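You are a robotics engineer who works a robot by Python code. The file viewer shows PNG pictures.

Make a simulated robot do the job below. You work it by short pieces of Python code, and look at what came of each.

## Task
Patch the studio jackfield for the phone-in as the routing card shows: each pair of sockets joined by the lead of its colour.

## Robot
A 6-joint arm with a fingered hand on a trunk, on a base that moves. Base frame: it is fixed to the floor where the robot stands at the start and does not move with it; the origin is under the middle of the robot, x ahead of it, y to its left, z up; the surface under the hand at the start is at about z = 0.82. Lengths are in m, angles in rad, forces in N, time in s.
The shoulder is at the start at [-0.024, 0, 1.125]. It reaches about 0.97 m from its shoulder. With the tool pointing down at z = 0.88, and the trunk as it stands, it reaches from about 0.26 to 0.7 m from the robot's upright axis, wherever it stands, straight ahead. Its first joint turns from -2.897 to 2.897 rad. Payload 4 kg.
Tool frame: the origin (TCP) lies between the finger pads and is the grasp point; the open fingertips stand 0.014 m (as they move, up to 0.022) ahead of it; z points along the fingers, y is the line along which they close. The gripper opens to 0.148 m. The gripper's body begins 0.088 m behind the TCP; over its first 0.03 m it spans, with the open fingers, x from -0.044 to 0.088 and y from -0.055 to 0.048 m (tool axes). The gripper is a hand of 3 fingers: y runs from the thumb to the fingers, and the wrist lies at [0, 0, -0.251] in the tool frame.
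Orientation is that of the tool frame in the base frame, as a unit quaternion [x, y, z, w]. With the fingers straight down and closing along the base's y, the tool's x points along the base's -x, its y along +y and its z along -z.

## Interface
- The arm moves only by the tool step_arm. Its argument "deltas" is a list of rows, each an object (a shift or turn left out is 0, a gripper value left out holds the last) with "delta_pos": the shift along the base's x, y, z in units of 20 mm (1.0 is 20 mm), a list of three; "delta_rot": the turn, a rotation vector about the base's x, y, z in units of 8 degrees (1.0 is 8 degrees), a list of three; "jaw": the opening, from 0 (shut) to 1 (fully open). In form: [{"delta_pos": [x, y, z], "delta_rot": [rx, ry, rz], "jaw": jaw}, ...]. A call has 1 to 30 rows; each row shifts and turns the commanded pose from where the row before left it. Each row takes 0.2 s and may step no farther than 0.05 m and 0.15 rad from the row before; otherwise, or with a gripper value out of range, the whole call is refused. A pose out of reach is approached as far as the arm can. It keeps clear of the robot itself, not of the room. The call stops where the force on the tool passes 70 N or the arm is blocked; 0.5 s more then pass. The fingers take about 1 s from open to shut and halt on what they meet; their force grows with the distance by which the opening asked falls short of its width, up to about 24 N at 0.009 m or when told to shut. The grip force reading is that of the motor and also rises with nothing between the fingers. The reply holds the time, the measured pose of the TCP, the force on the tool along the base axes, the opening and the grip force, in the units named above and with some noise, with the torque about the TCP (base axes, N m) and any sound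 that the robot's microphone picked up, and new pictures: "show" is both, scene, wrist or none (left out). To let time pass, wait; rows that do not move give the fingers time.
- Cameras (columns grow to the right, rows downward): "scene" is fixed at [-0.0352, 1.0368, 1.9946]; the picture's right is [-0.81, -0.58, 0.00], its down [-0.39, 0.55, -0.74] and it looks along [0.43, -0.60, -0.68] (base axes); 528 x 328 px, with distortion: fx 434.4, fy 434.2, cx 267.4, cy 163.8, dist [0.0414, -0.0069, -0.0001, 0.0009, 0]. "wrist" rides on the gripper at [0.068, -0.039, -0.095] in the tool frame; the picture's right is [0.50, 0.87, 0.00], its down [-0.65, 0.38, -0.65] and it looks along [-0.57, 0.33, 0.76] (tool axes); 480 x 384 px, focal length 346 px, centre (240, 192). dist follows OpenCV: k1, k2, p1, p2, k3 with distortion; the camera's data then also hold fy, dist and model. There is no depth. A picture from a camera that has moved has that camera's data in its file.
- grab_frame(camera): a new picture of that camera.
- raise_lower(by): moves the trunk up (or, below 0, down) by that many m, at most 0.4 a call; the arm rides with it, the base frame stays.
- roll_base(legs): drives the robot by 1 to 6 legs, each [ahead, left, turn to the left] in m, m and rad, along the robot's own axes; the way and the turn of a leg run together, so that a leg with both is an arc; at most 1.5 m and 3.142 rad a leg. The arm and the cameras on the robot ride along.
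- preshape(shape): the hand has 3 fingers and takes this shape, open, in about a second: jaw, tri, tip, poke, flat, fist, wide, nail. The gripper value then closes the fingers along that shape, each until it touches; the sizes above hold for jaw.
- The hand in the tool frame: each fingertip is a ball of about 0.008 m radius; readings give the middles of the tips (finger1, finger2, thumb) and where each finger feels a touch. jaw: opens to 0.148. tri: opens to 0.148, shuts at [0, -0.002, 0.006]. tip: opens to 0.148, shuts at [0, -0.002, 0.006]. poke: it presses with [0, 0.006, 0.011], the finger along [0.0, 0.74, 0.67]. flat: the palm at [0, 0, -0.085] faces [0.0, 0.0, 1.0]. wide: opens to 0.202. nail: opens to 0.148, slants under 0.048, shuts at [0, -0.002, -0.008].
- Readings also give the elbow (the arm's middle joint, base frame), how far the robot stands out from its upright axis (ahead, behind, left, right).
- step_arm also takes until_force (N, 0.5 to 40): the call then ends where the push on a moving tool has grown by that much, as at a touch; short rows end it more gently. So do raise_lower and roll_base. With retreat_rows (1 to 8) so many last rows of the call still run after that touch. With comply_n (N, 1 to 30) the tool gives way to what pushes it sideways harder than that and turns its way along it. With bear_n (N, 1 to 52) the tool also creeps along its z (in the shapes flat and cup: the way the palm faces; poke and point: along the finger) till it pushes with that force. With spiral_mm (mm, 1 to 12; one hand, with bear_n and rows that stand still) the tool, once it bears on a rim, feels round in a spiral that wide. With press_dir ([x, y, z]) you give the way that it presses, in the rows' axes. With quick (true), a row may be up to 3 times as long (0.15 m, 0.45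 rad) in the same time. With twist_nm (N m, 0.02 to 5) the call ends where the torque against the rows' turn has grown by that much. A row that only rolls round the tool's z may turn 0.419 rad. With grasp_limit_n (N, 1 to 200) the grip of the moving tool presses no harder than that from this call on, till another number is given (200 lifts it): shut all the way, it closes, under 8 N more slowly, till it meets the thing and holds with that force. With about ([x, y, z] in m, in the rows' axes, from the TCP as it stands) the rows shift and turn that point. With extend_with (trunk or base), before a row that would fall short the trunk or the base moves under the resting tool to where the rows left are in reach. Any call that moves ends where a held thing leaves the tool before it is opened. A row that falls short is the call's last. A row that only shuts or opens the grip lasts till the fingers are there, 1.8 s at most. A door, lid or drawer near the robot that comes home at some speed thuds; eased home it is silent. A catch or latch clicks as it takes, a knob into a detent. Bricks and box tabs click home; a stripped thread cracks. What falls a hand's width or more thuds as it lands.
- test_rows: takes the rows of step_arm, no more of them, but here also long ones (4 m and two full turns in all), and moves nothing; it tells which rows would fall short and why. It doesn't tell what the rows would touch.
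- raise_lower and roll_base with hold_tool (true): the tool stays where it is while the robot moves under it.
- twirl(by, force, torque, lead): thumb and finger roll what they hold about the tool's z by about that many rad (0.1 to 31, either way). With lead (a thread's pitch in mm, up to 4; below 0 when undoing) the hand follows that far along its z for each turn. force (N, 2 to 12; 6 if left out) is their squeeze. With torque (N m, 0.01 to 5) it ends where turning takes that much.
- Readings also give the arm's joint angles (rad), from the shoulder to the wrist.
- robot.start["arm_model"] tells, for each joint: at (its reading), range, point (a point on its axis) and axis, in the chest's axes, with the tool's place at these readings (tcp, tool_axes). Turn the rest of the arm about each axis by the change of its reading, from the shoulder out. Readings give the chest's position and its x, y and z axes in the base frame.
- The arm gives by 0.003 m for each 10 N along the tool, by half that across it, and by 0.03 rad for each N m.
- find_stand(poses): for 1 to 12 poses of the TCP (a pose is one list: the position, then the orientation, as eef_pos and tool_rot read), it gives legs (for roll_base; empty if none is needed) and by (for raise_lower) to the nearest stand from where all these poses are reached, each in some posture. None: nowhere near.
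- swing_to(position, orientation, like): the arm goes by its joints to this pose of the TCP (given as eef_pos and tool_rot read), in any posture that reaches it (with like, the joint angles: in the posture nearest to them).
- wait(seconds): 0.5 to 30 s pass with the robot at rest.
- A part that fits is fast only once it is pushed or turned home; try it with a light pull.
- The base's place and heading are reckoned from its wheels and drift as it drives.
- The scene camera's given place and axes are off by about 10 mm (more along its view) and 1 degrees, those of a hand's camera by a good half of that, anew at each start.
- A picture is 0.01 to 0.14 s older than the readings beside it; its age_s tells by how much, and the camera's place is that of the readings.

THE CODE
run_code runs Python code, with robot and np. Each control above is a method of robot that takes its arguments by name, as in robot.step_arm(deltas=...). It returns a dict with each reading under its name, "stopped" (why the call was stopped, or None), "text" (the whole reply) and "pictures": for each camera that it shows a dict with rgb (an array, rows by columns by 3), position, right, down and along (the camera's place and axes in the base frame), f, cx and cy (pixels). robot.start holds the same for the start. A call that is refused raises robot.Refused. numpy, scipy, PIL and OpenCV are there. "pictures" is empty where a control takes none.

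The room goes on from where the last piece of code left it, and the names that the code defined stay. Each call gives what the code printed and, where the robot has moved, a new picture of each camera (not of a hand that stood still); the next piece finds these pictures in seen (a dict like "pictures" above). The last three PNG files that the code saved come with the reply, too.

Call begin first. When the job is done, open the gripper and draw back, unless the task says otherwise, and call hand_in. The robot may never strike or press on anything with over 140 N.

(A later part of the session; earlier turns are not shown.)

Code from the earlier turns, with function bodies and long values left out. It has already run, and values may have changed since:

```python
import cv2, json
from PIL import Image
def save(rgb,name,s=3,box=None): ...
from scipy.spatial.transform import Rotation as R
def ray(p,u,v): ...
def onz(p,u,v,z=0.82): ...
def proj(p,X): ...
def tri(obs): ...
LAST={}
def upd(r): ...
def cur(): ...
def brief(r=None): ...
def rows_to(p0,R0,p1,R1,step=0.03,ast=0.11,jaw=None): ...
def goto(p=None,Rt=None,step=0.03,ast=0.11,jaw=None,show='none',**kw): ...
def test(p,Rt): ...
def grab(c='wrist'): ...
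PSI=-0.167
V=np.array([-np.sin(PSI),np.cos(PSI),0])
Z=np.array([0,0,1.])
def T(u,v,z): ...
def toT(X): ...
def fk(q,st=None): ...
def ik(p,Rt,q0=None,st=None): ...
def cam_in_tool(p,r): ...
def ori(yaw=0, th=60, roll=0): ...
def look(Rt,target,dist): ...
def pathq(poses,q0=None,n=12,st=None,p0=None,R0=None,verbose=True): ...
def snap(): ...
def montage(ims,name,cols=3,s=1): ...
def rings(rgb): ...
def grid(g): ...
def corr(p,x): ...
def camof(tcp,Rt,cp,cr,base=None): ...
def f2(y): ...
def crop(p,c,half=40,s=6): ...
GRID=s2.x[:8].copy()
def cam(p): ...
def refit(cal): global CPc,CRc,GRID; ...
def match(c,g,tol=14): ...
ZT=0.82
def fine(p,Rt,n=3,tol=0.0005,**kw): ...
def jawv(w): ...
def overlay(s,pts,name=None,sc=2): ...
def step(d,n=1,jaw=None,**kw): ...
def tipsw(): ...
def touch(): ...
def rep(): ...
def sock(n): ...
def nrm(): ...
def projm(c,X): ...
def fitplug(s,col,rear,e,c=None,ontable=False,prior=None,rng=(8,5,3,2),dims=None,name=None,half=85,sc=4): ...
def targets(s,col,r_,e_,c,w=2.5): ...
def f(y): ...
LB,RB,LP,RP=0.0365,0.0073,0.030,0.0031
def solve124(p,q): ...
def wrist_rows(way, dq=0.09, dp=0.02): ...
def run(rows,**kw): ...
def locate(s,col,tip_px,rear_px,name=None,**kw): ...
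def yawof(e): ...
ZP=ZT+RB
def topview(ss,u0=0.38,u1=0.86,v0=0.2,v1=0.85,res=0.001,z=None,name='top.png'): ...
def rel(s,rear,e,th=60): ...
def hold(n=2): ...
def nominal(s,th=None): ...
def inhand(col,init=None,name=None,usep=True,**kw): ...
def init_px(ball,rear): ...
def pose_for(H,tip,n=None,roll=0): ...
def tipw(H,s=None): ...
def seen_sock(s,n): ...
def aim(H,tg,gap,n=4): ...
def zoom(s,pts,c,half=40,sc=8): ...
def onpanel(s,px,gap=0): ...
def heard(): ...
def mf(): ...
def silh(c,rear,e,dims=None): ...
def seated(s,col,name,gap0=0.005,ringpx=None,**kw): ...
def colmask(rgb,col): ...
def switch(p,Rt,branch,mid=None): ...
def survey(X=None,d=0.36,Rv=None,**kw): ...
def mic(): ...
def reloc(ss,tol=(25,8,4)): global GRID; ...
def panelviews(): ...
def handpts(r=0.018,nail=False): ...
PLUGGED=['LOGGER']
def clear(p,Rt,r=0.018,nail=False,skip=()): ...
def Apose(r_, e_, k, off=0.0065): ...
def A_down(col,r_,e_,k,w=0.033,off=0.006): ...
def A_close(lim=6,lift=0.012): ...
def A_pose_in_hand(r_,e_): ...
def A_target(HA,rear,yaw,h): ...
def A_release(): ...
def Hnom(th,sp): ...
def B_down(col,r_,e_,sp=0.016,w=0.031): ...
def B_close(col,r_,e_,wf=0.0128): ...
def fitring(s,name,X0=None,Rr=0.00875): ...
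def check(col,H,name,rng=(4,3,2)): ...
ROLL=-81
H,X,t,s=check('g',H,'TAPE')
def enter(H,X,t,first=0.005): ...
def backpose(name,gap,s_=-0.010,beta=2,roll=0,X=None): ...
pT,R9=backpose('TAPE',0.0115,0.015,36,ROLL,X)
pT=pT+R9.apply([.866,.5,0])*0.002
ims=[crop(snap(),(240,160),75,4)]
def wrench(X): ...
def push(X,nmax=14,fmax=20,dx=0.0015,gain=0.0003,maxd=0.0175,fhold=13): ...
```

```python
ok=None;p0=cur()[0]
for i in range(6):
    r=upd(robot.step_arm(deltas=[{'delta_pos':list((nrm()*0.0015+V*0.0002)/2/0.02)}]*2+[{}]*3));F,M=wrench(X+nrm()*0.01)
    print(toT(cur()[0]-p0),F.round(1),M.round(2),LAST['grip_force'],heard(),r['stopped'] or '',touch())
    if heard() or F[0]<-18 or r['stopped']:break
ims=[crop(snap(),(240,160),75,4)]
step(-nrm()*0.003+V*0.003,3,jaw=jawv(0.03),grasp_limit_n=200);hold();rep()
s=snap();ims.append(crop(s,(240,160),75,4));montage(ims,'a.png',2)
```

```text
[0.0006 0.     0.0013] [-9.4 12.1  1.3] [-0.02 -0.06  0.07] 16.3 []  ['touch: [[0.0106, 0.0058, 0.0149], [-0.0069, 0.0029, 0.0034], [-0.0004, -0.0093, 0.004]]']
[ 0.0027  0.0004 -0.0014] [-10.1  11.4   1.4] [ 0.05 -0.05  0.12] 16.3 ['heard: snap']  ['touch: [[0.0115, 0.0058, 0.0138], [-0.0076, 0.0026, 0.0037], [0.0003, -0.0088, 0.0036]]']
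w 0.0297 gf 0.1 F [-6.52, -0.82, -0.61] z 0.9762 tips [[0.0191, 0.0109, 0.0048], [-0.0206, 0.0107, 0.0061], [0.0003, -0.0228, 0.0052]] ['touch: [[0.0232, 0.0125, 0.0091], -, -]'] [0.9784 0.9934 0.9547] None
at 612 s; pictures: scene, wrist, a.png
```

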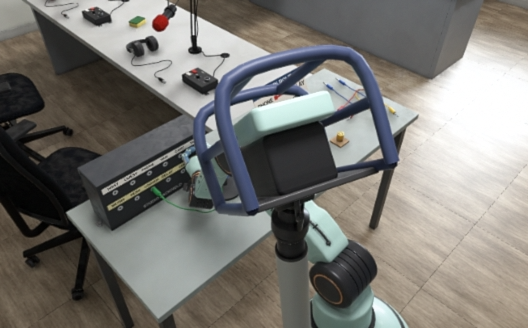

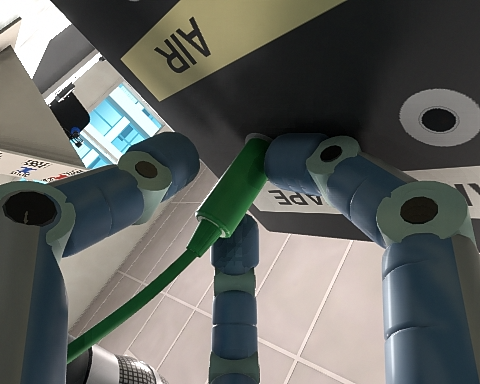

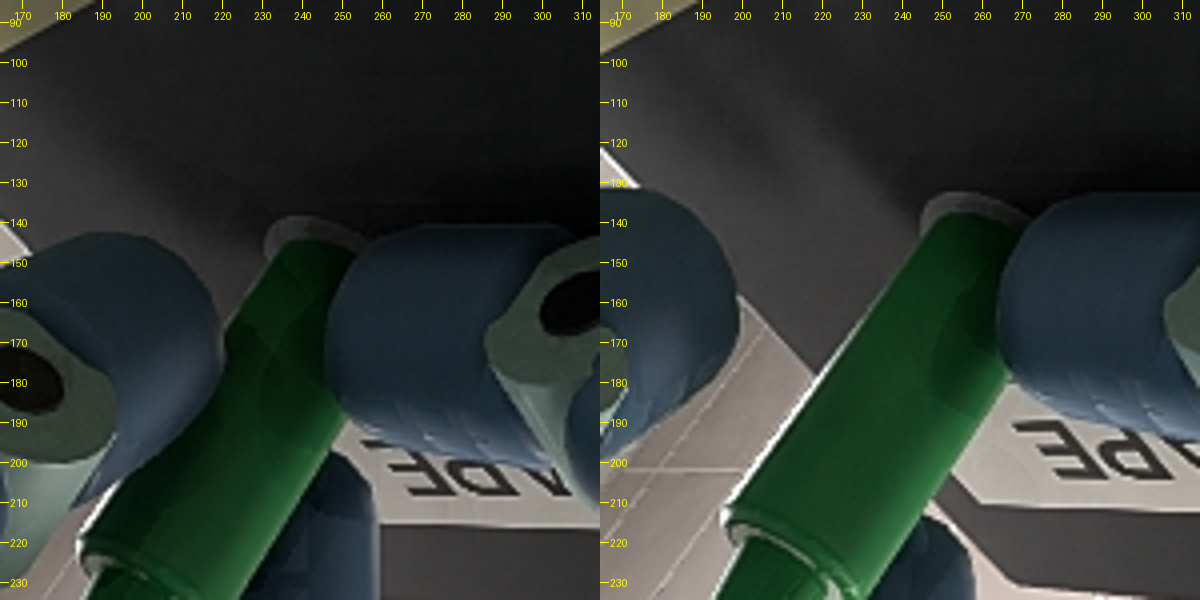

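```python
step(-nrm()*0.006+V*0.002,3);hold();print(mf())
p,Rt=cur()
for d in(-nrm()*0.004+V*0.02,-nrm()*0.01+V*0.03):
    print(clear(cur()[0]+d,Rt,0.023));step(d,8,until_force=3);print(LAST['stopped'],mf())
    if d@V<0.025:sT=snap()
PLUGGED.append('TAPE')
goto(T(0.68,0.46,1.03),ori(0,62),step=0.015,ast=0.08)
goto(T(0.62,0.52,1.03),ori(0,62),jaw=1.0);hold();s=snap()
montage([crop(sT,(220,150),70,5),cv2.resize(s['rgb'][:,48:432],(700,700))],'a.png',2)
```

```text
[-5.7724 -1.6119 -0.44  ]
{'mic': 22, 'panel': 8, 'table': 66, 'LOGGER': 39}
None [ 0.6891  0.7246 -0.6   ]
{'mic': 47, 'panel': 16, 'table': 65, 'LOGGER': 24}
None [0.7069 0.0177 0.3   ]
at 624 s; pictures: scene, wrist, a.png
```

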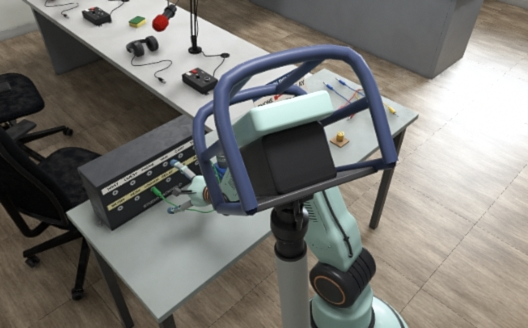

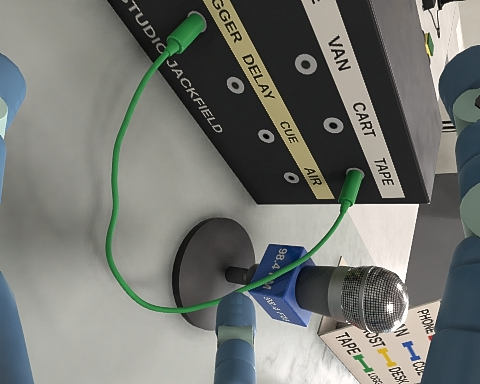

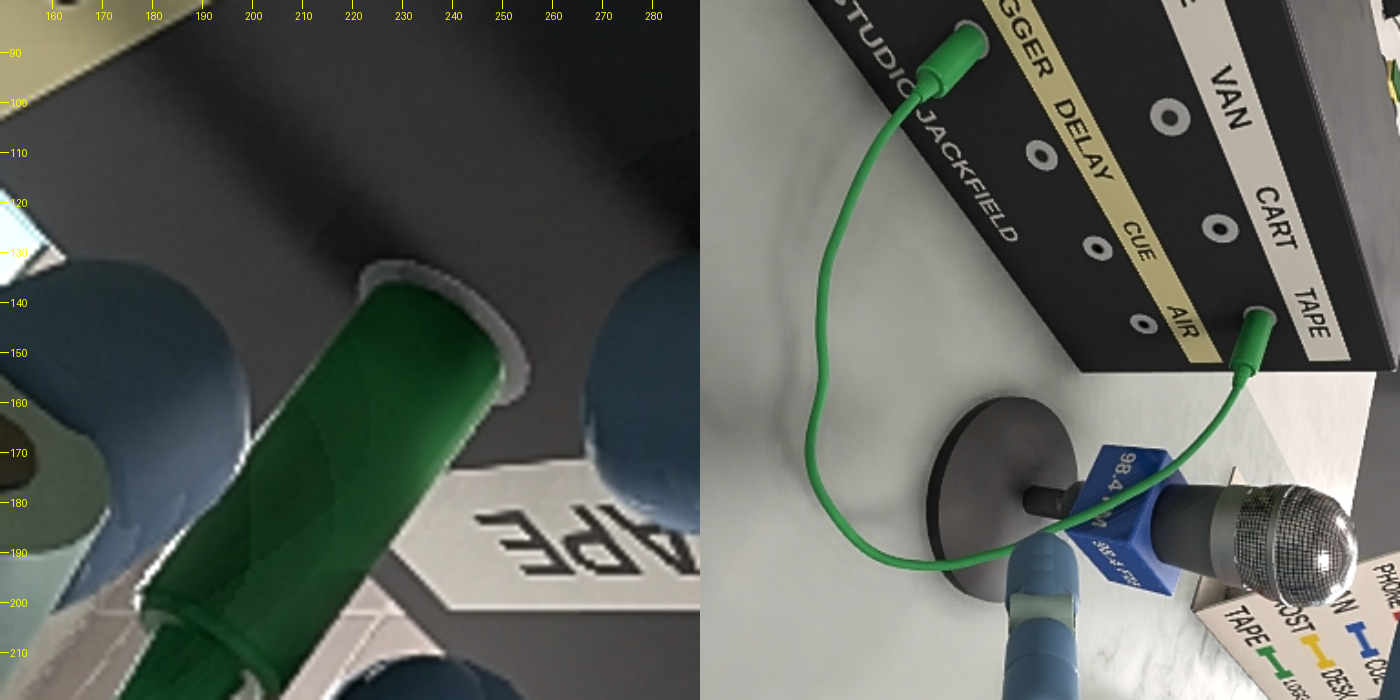

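```python
sG1=s
goto(T(0.60,0.52,1.12),ori(0,62))
switch(T(0.56,0.5,1.15),ori(0,12),+1)
hold();sG2=snap()
print(LAST['robot x, y, heading'],toT(np.r_[LAST['robot x, y, heading'][:2],0]))
def base():
    x,y,h=LAST['robot x, y, heading'];return toT(np.array([x,y,0]))[:2],h-PSI
def drive(u,v,h=0.0,**kw):
    (bu,bv),bh=base();d=R.from_euler('z',-bh).apply([u-bu,v-bv,0])
    r=upd(robot.roll_base(legs=[[float(d[0]),float(d[1]),float(h-bh)]],**kw));print('base',base(),r['stopped'],heard());return r
drive(0.05,0.40);drive(0.05,-0.42)
s=survey(T(0.66,-0.44,ZT),0.5,ori(0,10,-60));topview([s],u0=0.38,u1=0.98,v0=-0.7,v1=-0.1,res=0.0007);print(toT(cur()[0]))
```

```text
switch to [-0.05  0.07  0.    1.74 -0.02  0.99  1.1 ] 17 every row is in reach
[-0.056, 0.073, 0.0, 1.728, -0.021, 0.995, 1.101]
[0.161, 0.4617, -0.177] [0.082 0.482 0.   ]
base (array([0.0547, 0.4014]), -0.0010000000000000009) None []
base (array([ 0.0456, -0.4077]), 0.010000000000000009) None []
[ 0.4897 -0.2255  1.0771]
at 643 s; pictures: scene, wrist, top.png
```

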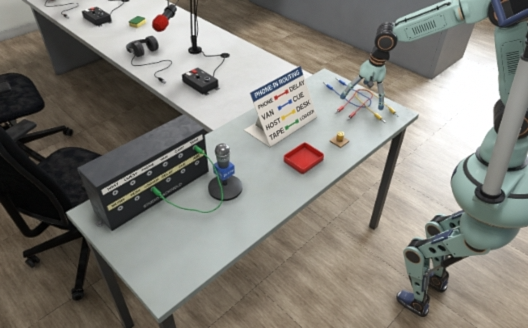

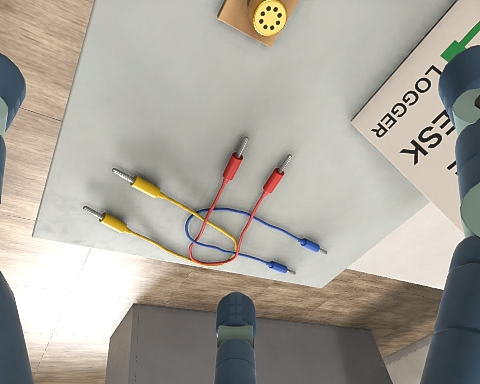

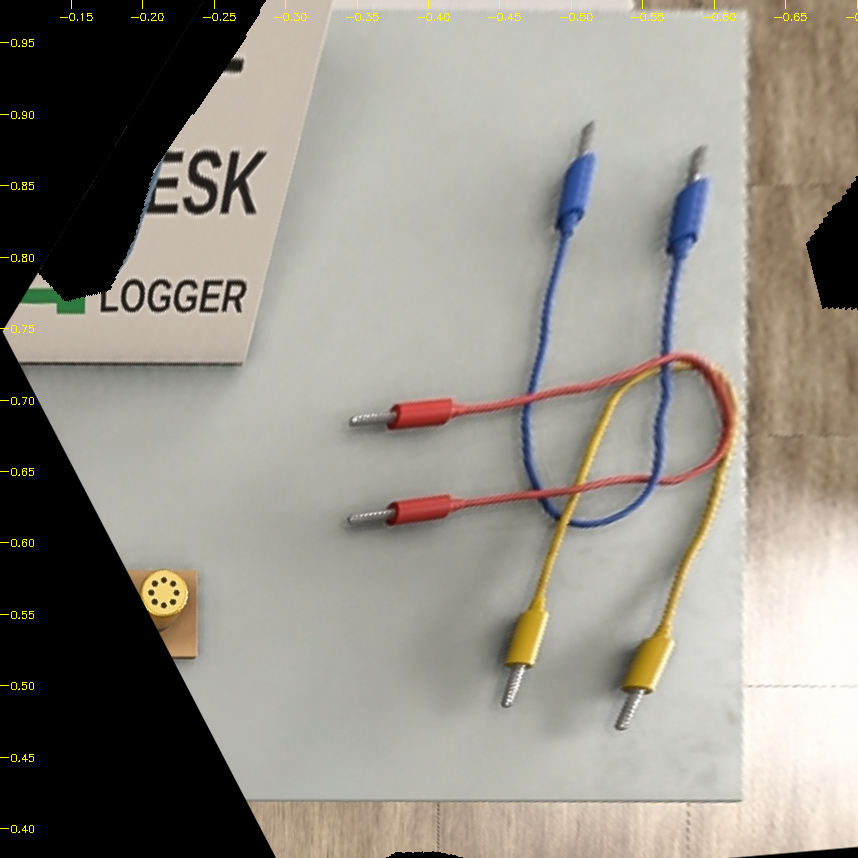

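```python
Rv=ori(0,0,-90);s=survey(T(0.66,-0.53,ZT),0.27,Rv);print(toT(cur()[0]),LAST['joint angles'])
topview([s],u0=0.56,u1=0.78,v0=-0.65,v1=-0.43,res=0.00025)
```

```text
[ 0.5727 -0.4789  0.93  ] [0.145, 0.579, 0.0, 1.6, 0.021, 0.831, -0.675]
at 647 s; pictures: scene, wrist, top.png
```

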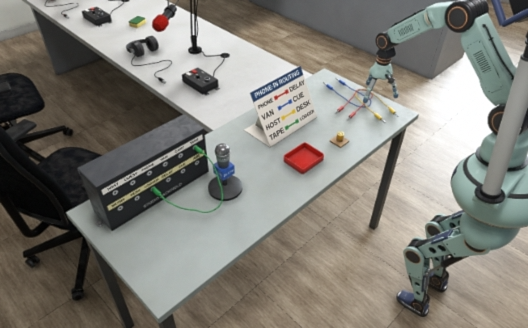

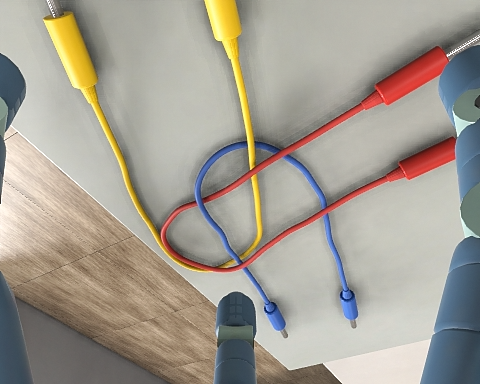

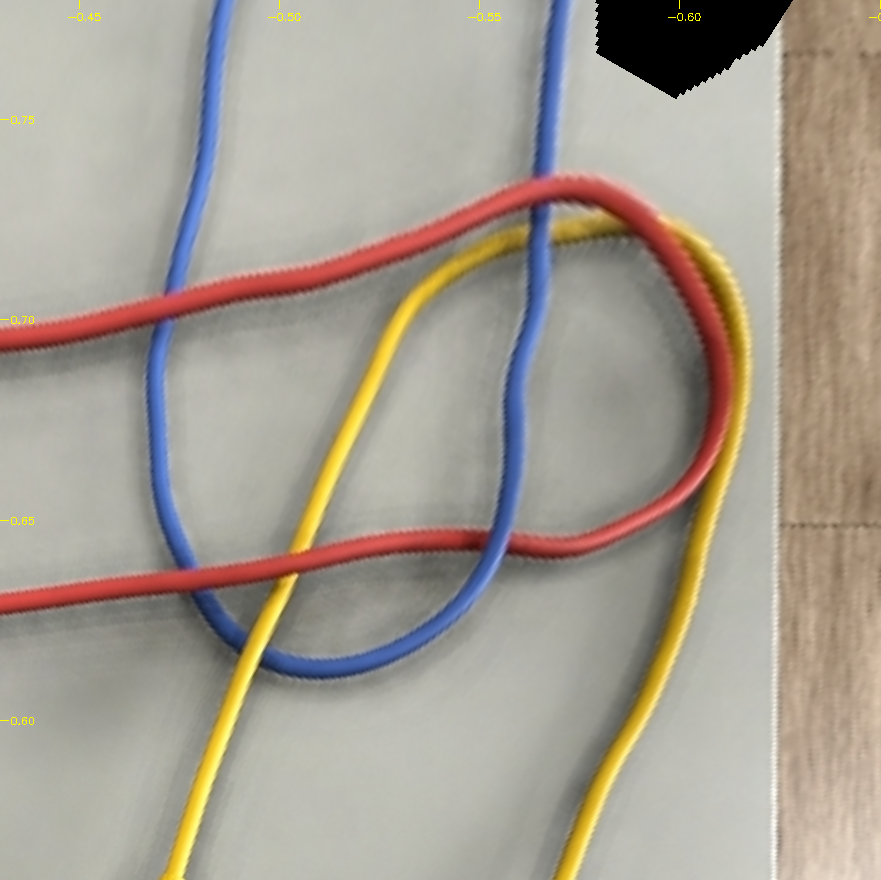

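```python
sP=s
rR,eR,info=locate(s,'r',(483.5,131),(402,171),half=60,sc=4)
def tv2px(s,u,v,z=None):return proj(cam(s),T(u,v,z or ZP))
e0=T(-0.008,0.066,0);e0/=np.linalg.norm(e0)
s2=survey(T(0.66,-0.40,ZT),0.30,ori(0,0,-90))
rR,eR,info=fitplug(s2,'r',rR,e0,ontable=True,name='a.png',half=70);print(toT(rR),yawof(eR),info['n'],info['rms'])
for k in range(-4,2):
    p,Rt,l=Apose(rR,eR,k);q,e=ik(p,Rt,[0,.6,0,1.2,0,1.2,1.05-np.radians(yawof(eR)+30+60*k)]);print(k,toT(l),q.round(2),round(e,4))
```

```text
rear [ 0.6892 -0.4082  0.8273] yaw 95.8 len 0.0543 30 0.22
[ 0.6878 -0.4103  0.8273] 96.66995903827919 55 0.62
-4 [0.9932 0.1161 0.    ] [-0.01  1.01  0.    1.06 -0.    0.94  3.04] 0.0
-3 [-0.9932 -0.1161 -0.    ] [-0.01  1.05  0.    0.97 -0.    0.99  2.  ] 0.0
-2 [0.9932 0.1161 0.    ] [-0.01  1.01  0.    1.06 -0.    0.94  0.95] 0.0
-1 [-0.9932 -0.1161 -0.    ] [-0.01  1.05  0.    0.97 -0.    0.99 -0.1 ] 0.0
0 [0.9932 0.1161 0.    ] [-0.01  1.01  0.    1.06 -0.    0.94 -1.15] 0.0
1 [-0.9932 -0.1161 -0.    ] [-0.01  1.05  0.    0.97 -0.    0.99 -2.19] 0.0
at 650 s; pictures: scene, wrist, a.png
```

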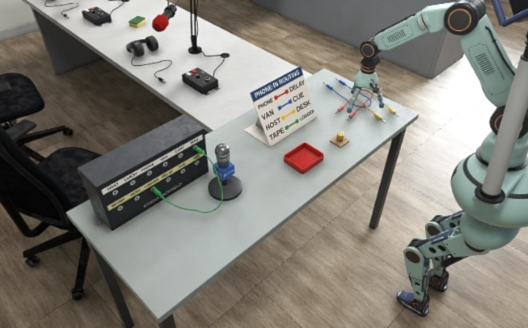

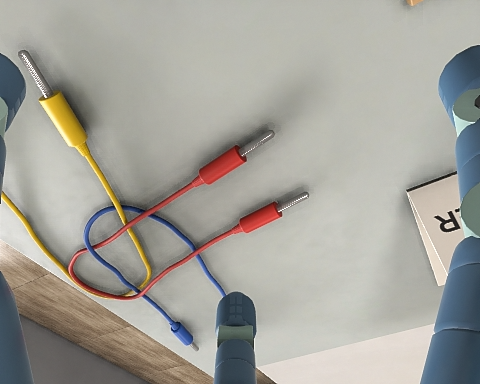

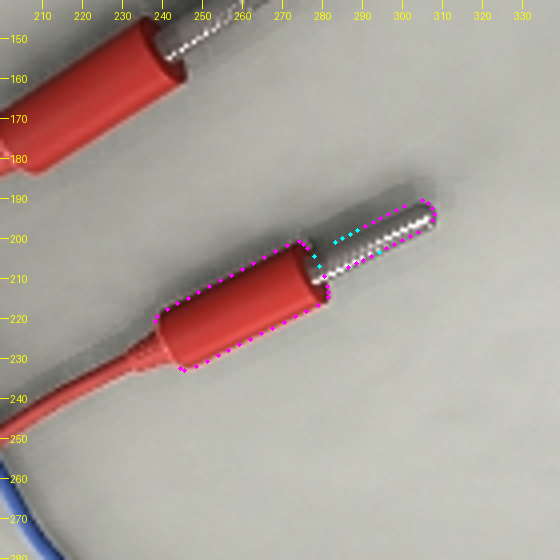

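```python
goto(T(0.60,-0.42,1.0),ori(60,0,0),jaw=0.3)
rR,eR=A_down('r',rR,eR,0)
```

```text
[ 0.6877 -0.4117  0.8273] 95.91314853939883 27 0.39
w 0.0327 gf 0.1 F [0.3, 0.7, 0.4] z 0.8204 tips [[0.0219, 0.0123, -0.0073], [-0.0209, 0.012, -0.0078], [-0.0002, -0.0254, -0.0079]] ['touch: [[0.0152, 0.0117, -0.0001], -, -]'] [0.8276 0.8282 0.8284] stopped in row 15: the force on the tool changed by as much as was asked; the commanded pose now lies on the row's line, as far along as the tool got
at 669 s; pictures: scene, wrist, a.png
```

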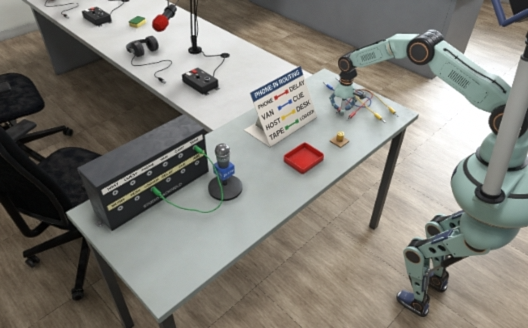

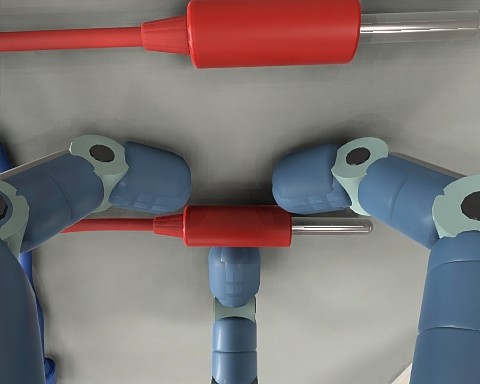

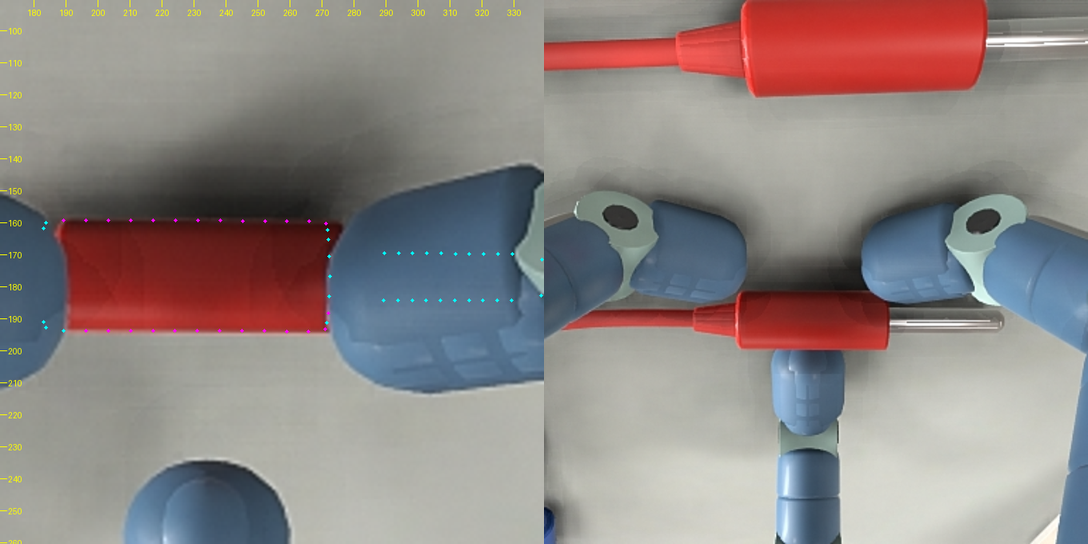

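```python
A_close(6,0.012)
upd(robot.step_arm(deltas=[{'jaw':0.0}]+[{}]*3,grasp_limit_n=10));rep()
```

```text
w 0.0192 gf 5.5 F [0.19, 0.17, 1.07] z 0.8194 tips [[0.0118, 0.0051, -0.0098], [-0.0158, 0.0091, -0.0095], [0.0, -0.0155, -0.0102]] ['touch: [[0.0071, 0.0083, -0.0103], [-0.0113, 0.0058, -0.009], [-0.004, -0.0128, -0.0098]]'] [0.8292 0.8289 0.8297] None
w 0.0187 gf 6.2 F [0.05, 0.23, -0.36] z 0.8315 tips [[0.0118, 0.0051, -0.0098], [-0.0164, 0.008, -0.0083], [0.0, -0.0155, -0.0102]] ['touch: [[0.007, 0.0084, -0.0099], [-0.0113, 0.006, -0.0091], [-0.0036, -0.0121, -0.0096]]'] [0.8413 0.8398 0.8418] None
w 0.0169 gf 9.7 F [0.2, 0.04, -0.17] z 0.8314 tips [[0.0116, 0.0044, -0.0098], [-0.0157, 0.0069, -0.0093], [0.0002, -0.0141, -0.0098]] ['touch: [[0.0061, 0.0068, -0.0096], [-0.012, 0.0053, -0.0098], [-0.0023, -0.0115, -0.0103]]'] [0.8412 0.8407 0.8413] None
at 675 s; pictures: scene, wrist, a.png
```

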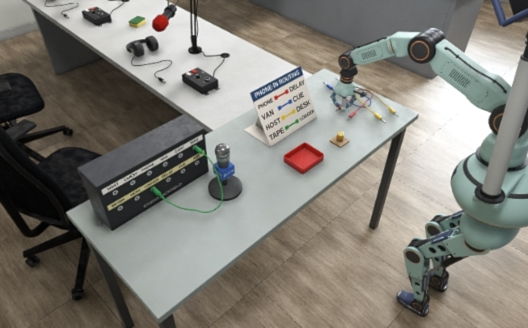

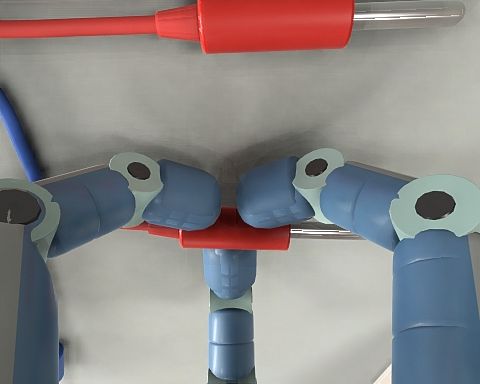

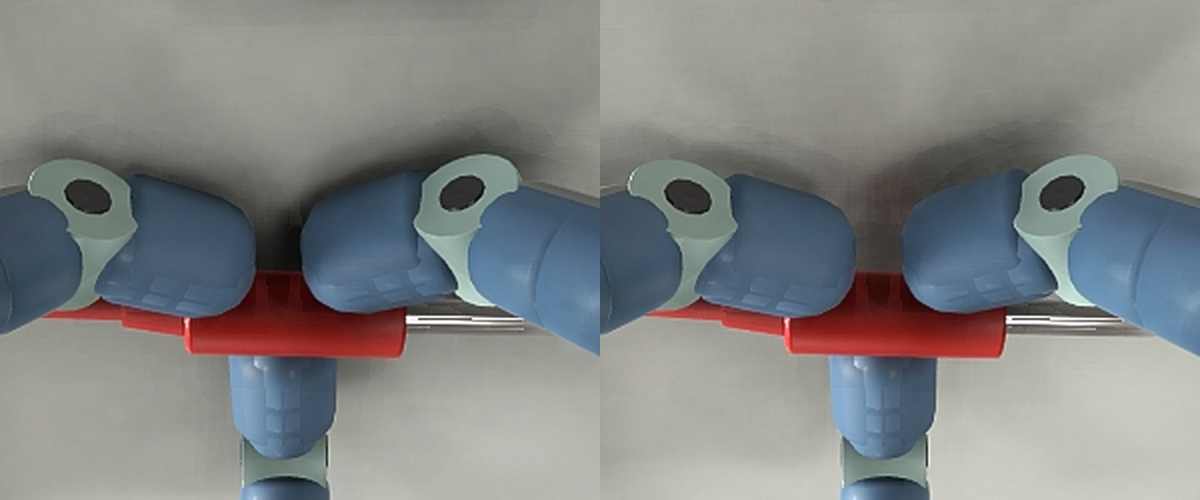

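```python
def scene_crop(box=(310,60,420,140),sc=6):
    a=grab('scene')['rgb'];return np.array(Image.fromarray(a).crop(box).resize(((box[2]-box[0])*sc,(box[3]-box[1])*sc),Image.LANCZOS))
HA=A_pose_in_hand(rR,eR)
ims=[]
for P in(T(0.66,-0.43,0.93),T(0.60,-0.47,1.02),T(0.58,-0.50,1.10)):
    goto(P,None,step=0.008);hold(3);print(mf(),LAST['grip_force'],heard());ims.append(cv2.resize(snap()['rgb'],(600,480)))
montage(ims,'a.png',3);Image.fromarray(scene_crop()).save('b.png')
```

```text
[-0.0839  0.0163 -0.27  ] 9.7 []
[ 0.0022 -0.314  -0.42  ] 9.6 []
[-0.3323  0.1062 -0.18  ] 10.2 []
at 688 s; pictures: scene, wrist, a.png, b.png
```

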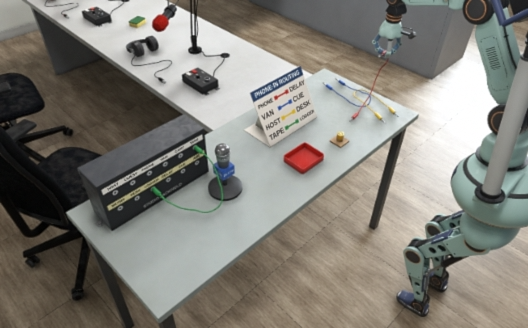

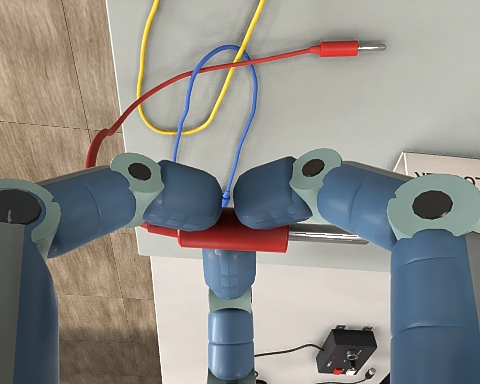

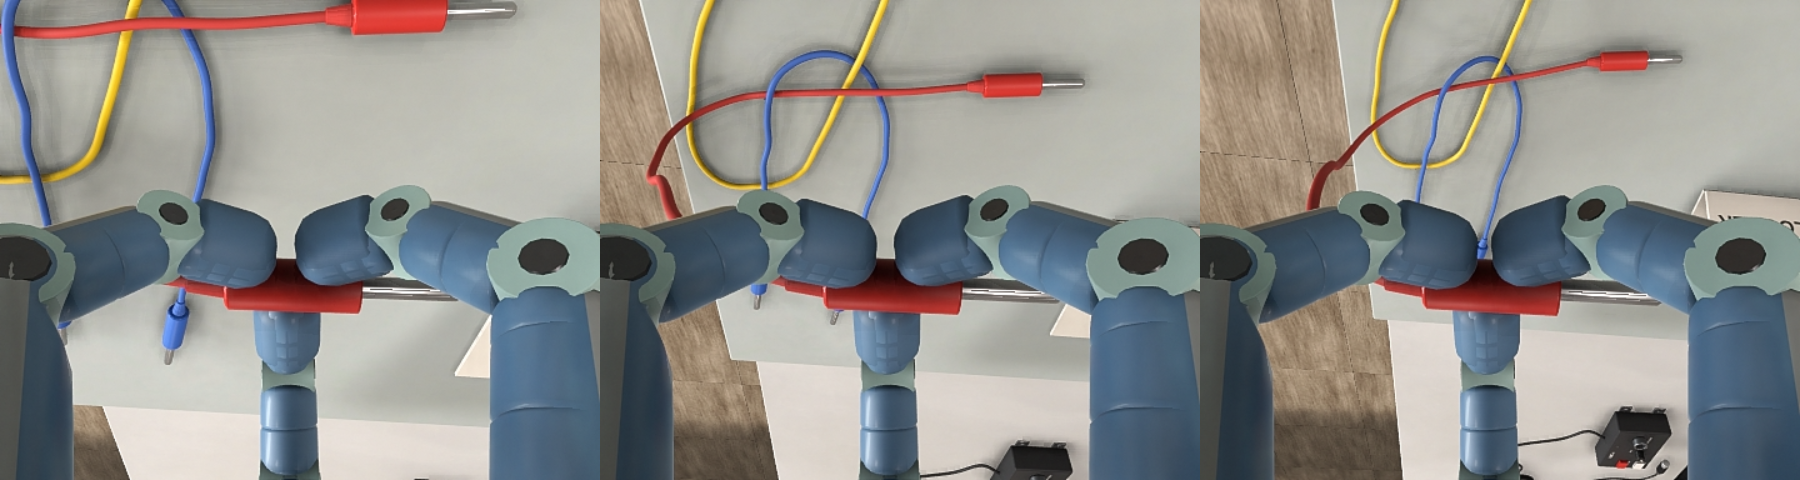

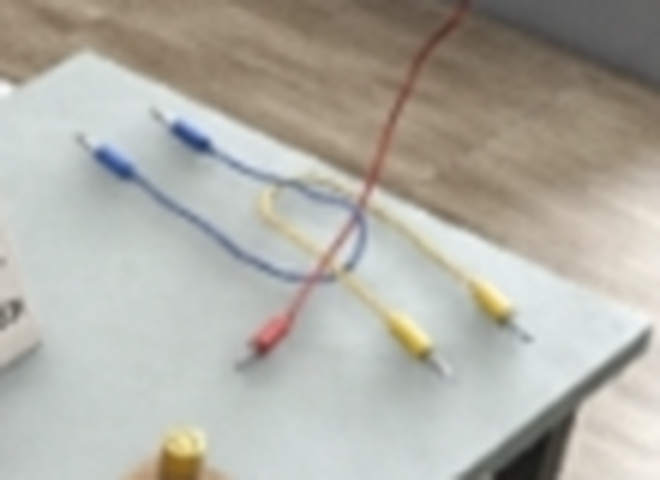

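```python
ims=[];sc=[]
for P in(T(0.575,-0.505,1.16),T(0.57,-0.505,1.21),T(0.565,-0.50,1.26)):
    goto(P,None,step=0.005);hold(4);print(mf(),LAST['grip_force'],heard());ims.append(cv2.resize(snap()['rgb'][0:192,120:360],(600,480)));sc.append(scene_crop((315,50,415,130)))
montage(ims+sc,'a.png',3)
```

```text
[-0.1188  0.2234 -0.46  ] 9.9 []
[-0.0738 -0.1037 -0.44  ] 9.9 []
[ 0.0882  0.3191 -0.77  ] 10.1 []
at 699 s; pictures: scene, wrist, a.png
```

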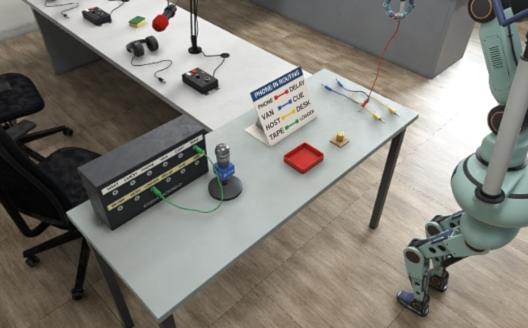

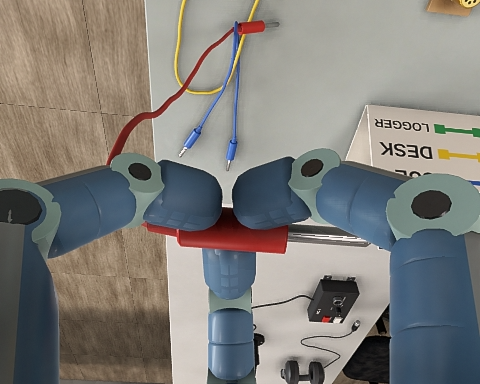

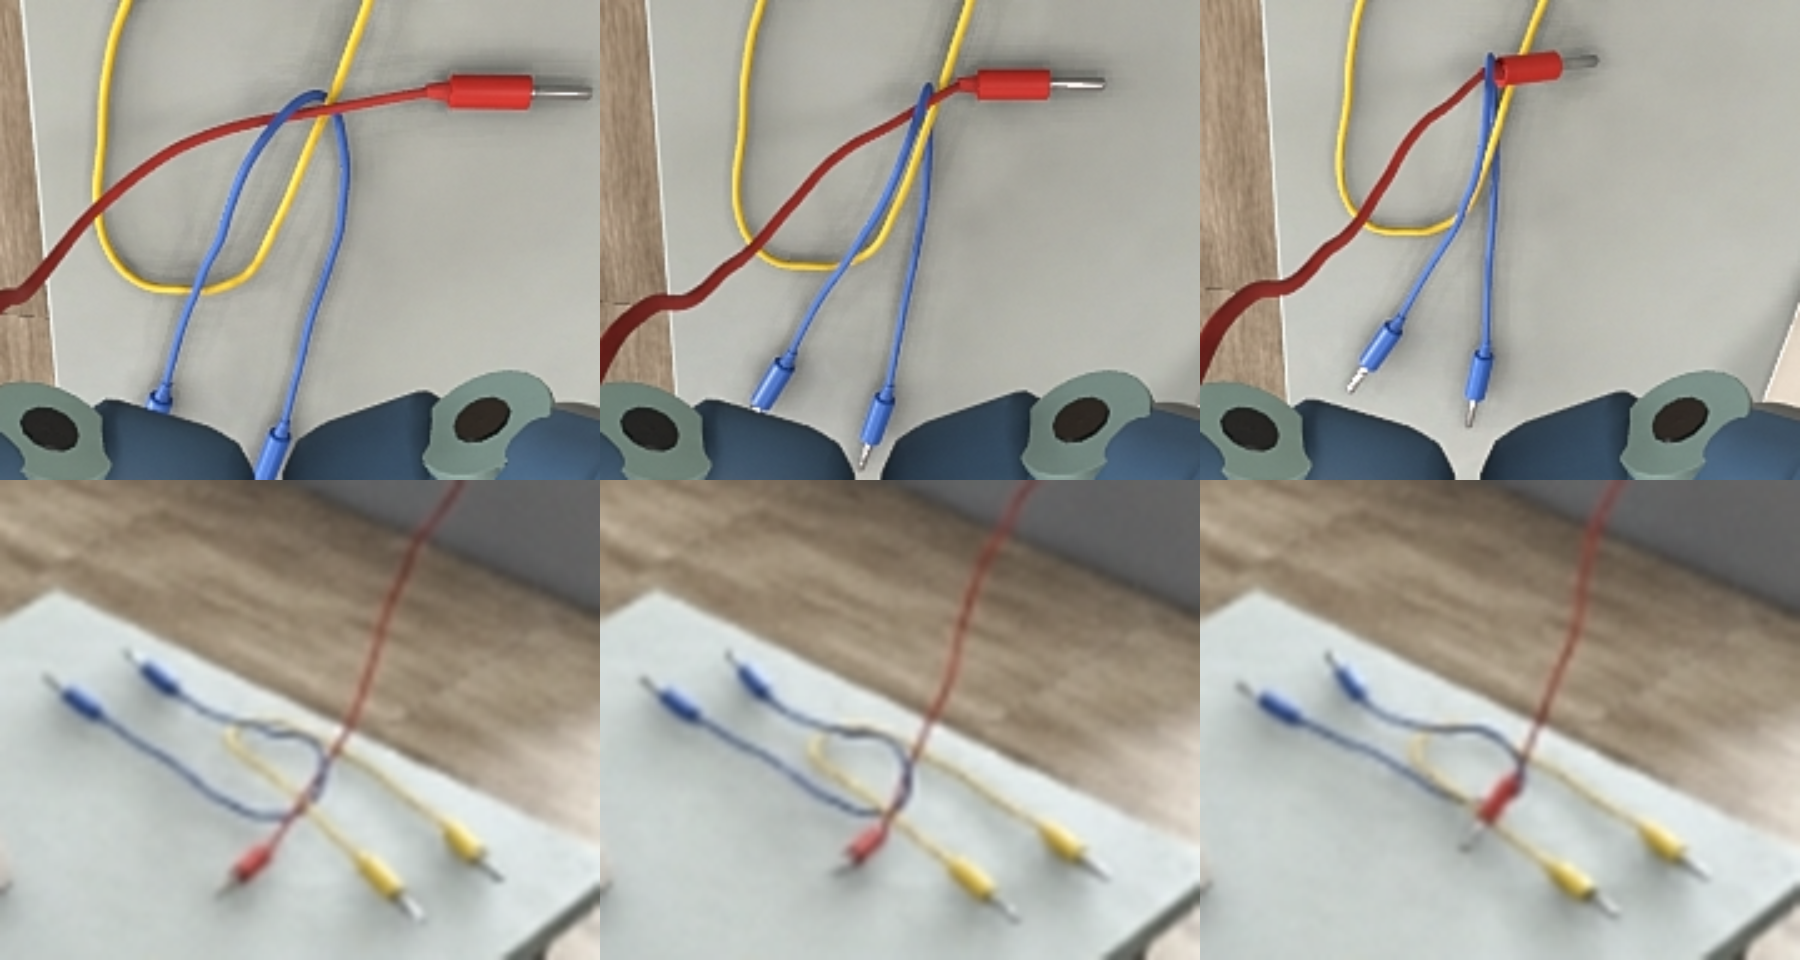

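```python
ims=[];sc=[]
for P in(T(0.563,-0.505,1.28),T(0.56,-0.51,1.30),T(0.555,-0.515,1.32)):
    goto(P,None,step=0.004);hold(4);print(mf(),LAST['grip_force'],heard());ims.append(cv2.resize(snap()['rgb'][0:160,130:330],(600,480)));sc.append(scene_crop((315,50,415,130)))
montage(ims+sc,'a.png',3)
```

```text
[ 0.2501 -0.0998 -0.75  ] 10.0 []
[-0.1546  0.0145 -0.6   ] 9.7 []
[ 0.1558  0.2189 -0.58  ] 9.4 []
at 710 s; pictures: scene, wrist, a.png
```

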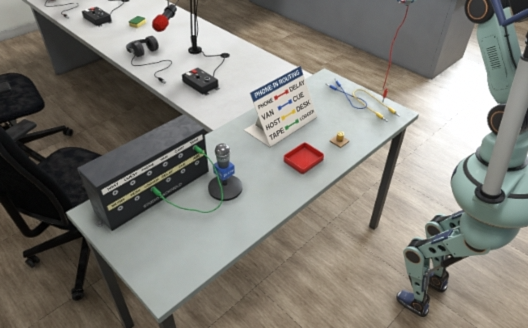

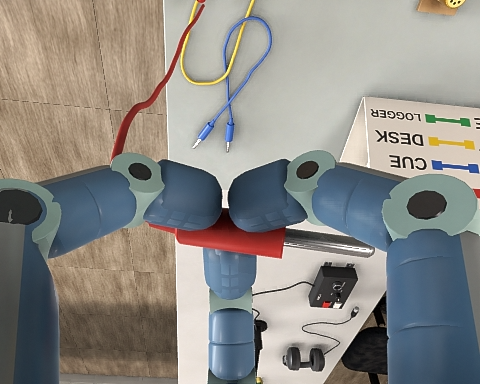

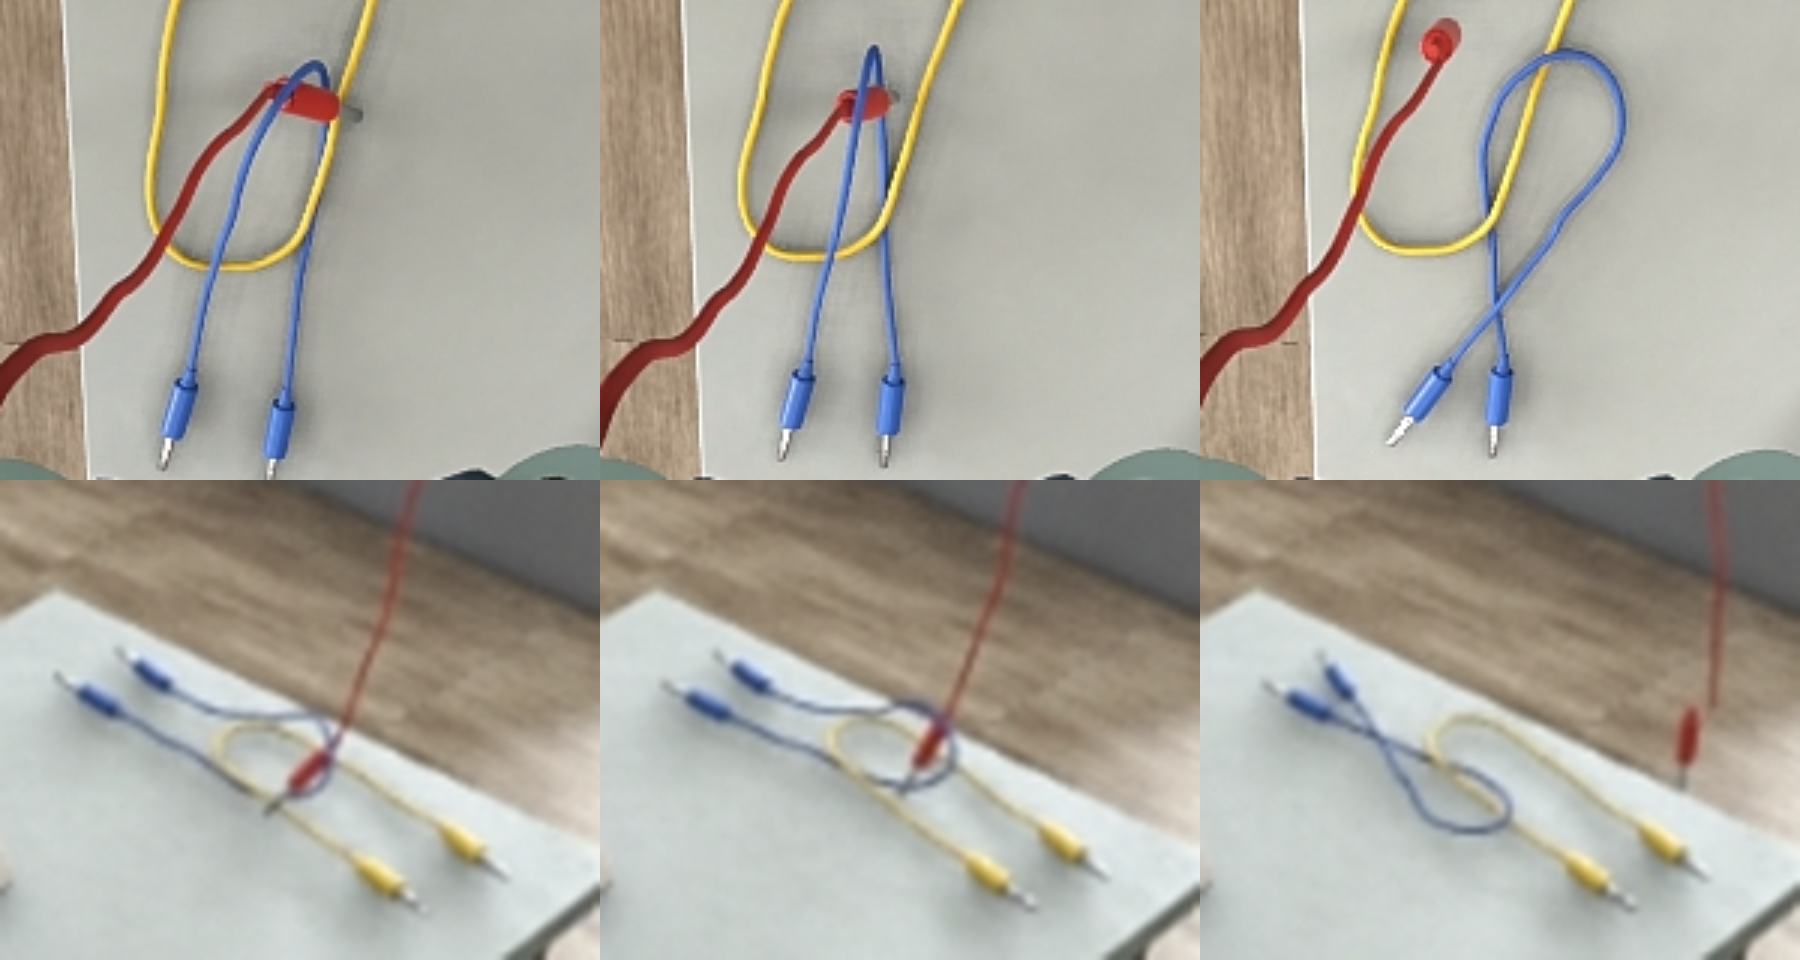

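```python
ims=[];sc=[]
for i in range(3):
    ims.append(cv2.resize(grab()['rgb'][110:290,130:400],(600,400)));sc.append(scene_crop((315,50,415,117))[:400]);upd(robot.wait(seconds=1.5));rep()
montage(ims+sc,'a.png',3)
```

```text
w 0.0156 gf 10.1 F [0.01, -0.04, -0.47] z 1.3188 tips [[0.0093, 0.0016, -0.0121], [-0.0163, 0.0073, -0.0091], [0.0001, -0.013, -0.0104]] ['touch: [[0.0051, 0.0045, -0.0105], [-0.012, 0.005, -0.0107], [-0.0042, -0.0098, -0.0069]]'] [1.3309 1.3279 1.3292] None
w 0.0156 gf 10.4 F [-0.09, -0.16, -0.67] z 1.3188 tips [[0.0102, 0.0027, -0.0123], [-0.0163, 0.0073, -0.0091], [0.0001, -0.013, -0.0104]] ['touch: [[0.0052, 0.0056, -0.0109], [-0.0113, 0.0049, -0.0098], [-0.0038, -0.0089, -0.0071]]'] [1.3311 1.3279 1.3292] None
w 0.0156 gf 10.5 F [0.08, -0.21, -0.5] z 1.3188 tips [[0.009, 0.0016, -0.0123], [-0.0163, 0.0073, -0.0089], [0.0001, -0.013, -0.0104]] ['touch: [[0.0049, 0.0049, -0.0114], [-0.0127, 0.0047, -0.0102], [-0.0039, -0.01, -0.007]]'] [1.3311 1.3277 1.3292] None
at 723 s; pictures: scene, wrist, a.png
```

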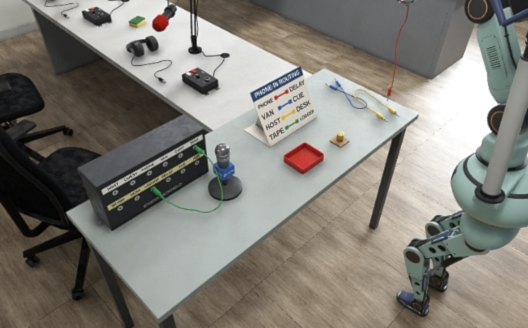

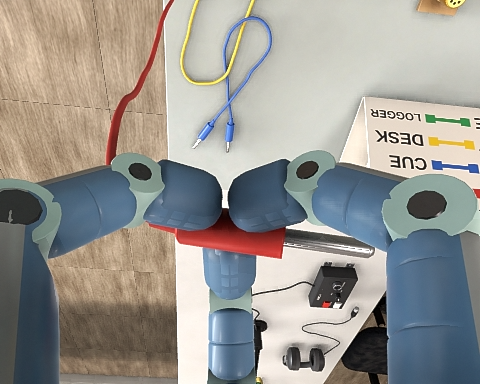

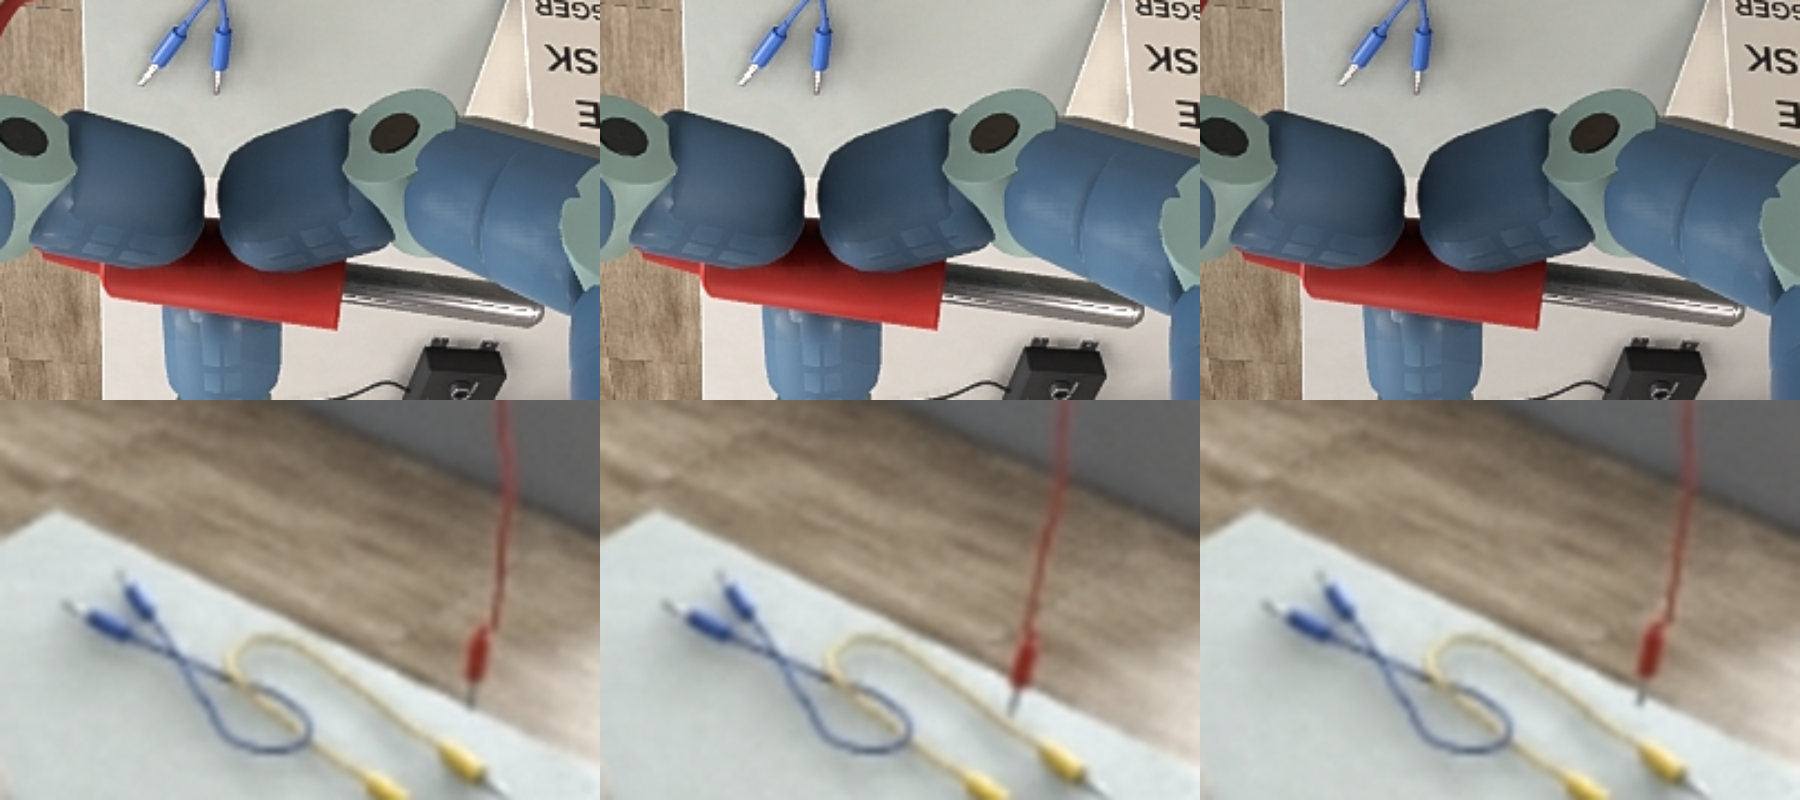

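```python
def A_ori(HA,yaw,tilt=0):
    y0=yawof(ori(0,0,0).apply(HA[1]));return R.from_rotvec(-V*np.radians(tilt))*ori(yaw-y0,0,0)
w=(T(0.55,-0.42,1.37),A_ori(HA,0,22));ok,_=pathq([w])
if ok:
    goto(*w,step=0.004,ast=0.04);upd(robot.wait(seconds=2));rep()
    a=grab('scene')['rgb']
    drive(0.05,0.05,until_force=15);rep();print(toT(cur()[0]))
    save(a,'a.png',2)
```

```text
[ 0.55 -0.42  1.37] q [0.05 0.05 0.   1.16 0.02 1.41 0.48] min|q6| 1.41 margin 0.15 err 0.0000 jump 0.18
w 0.0156 gf 9.9 F [0.16, -0.05, -0.39] z 1.3714 tips [[0.009, 0.0016, -0.0123], [-0.0163, 0.0073, -0.0089], [0.0001, -0.013, -0.0104]] ['touch: [[0.0059, 0.0054, -0.0113], [-0.012, 0.0051, -0.0096], [-0.0041, -0.0109, -0.0066]]'] [1.385  1.379  1.3768] None
base (array([0.0531, 0.0499]), 0.015000000000000013) None []
w 0.0156 gf 9.7 F [-0.3, 0.0, -0.6] z 1.3711 tips [[0.009, 0.0016, -0.0123], [-0.0163, 0.0073, -0.0089], [0.0001, -0.013, -0.0104]] ['touch: [[0.0046, 0.0052, -0.0105], [-0.0114, 0.0047, -0.0108], [-0.0036, -0.0103, -0.007]]'] [1.3847 1.3787 1.3765] None
[0.5547 0.0378 1.3711]
at 749 s; pictures: scene, wrist, a.png
```

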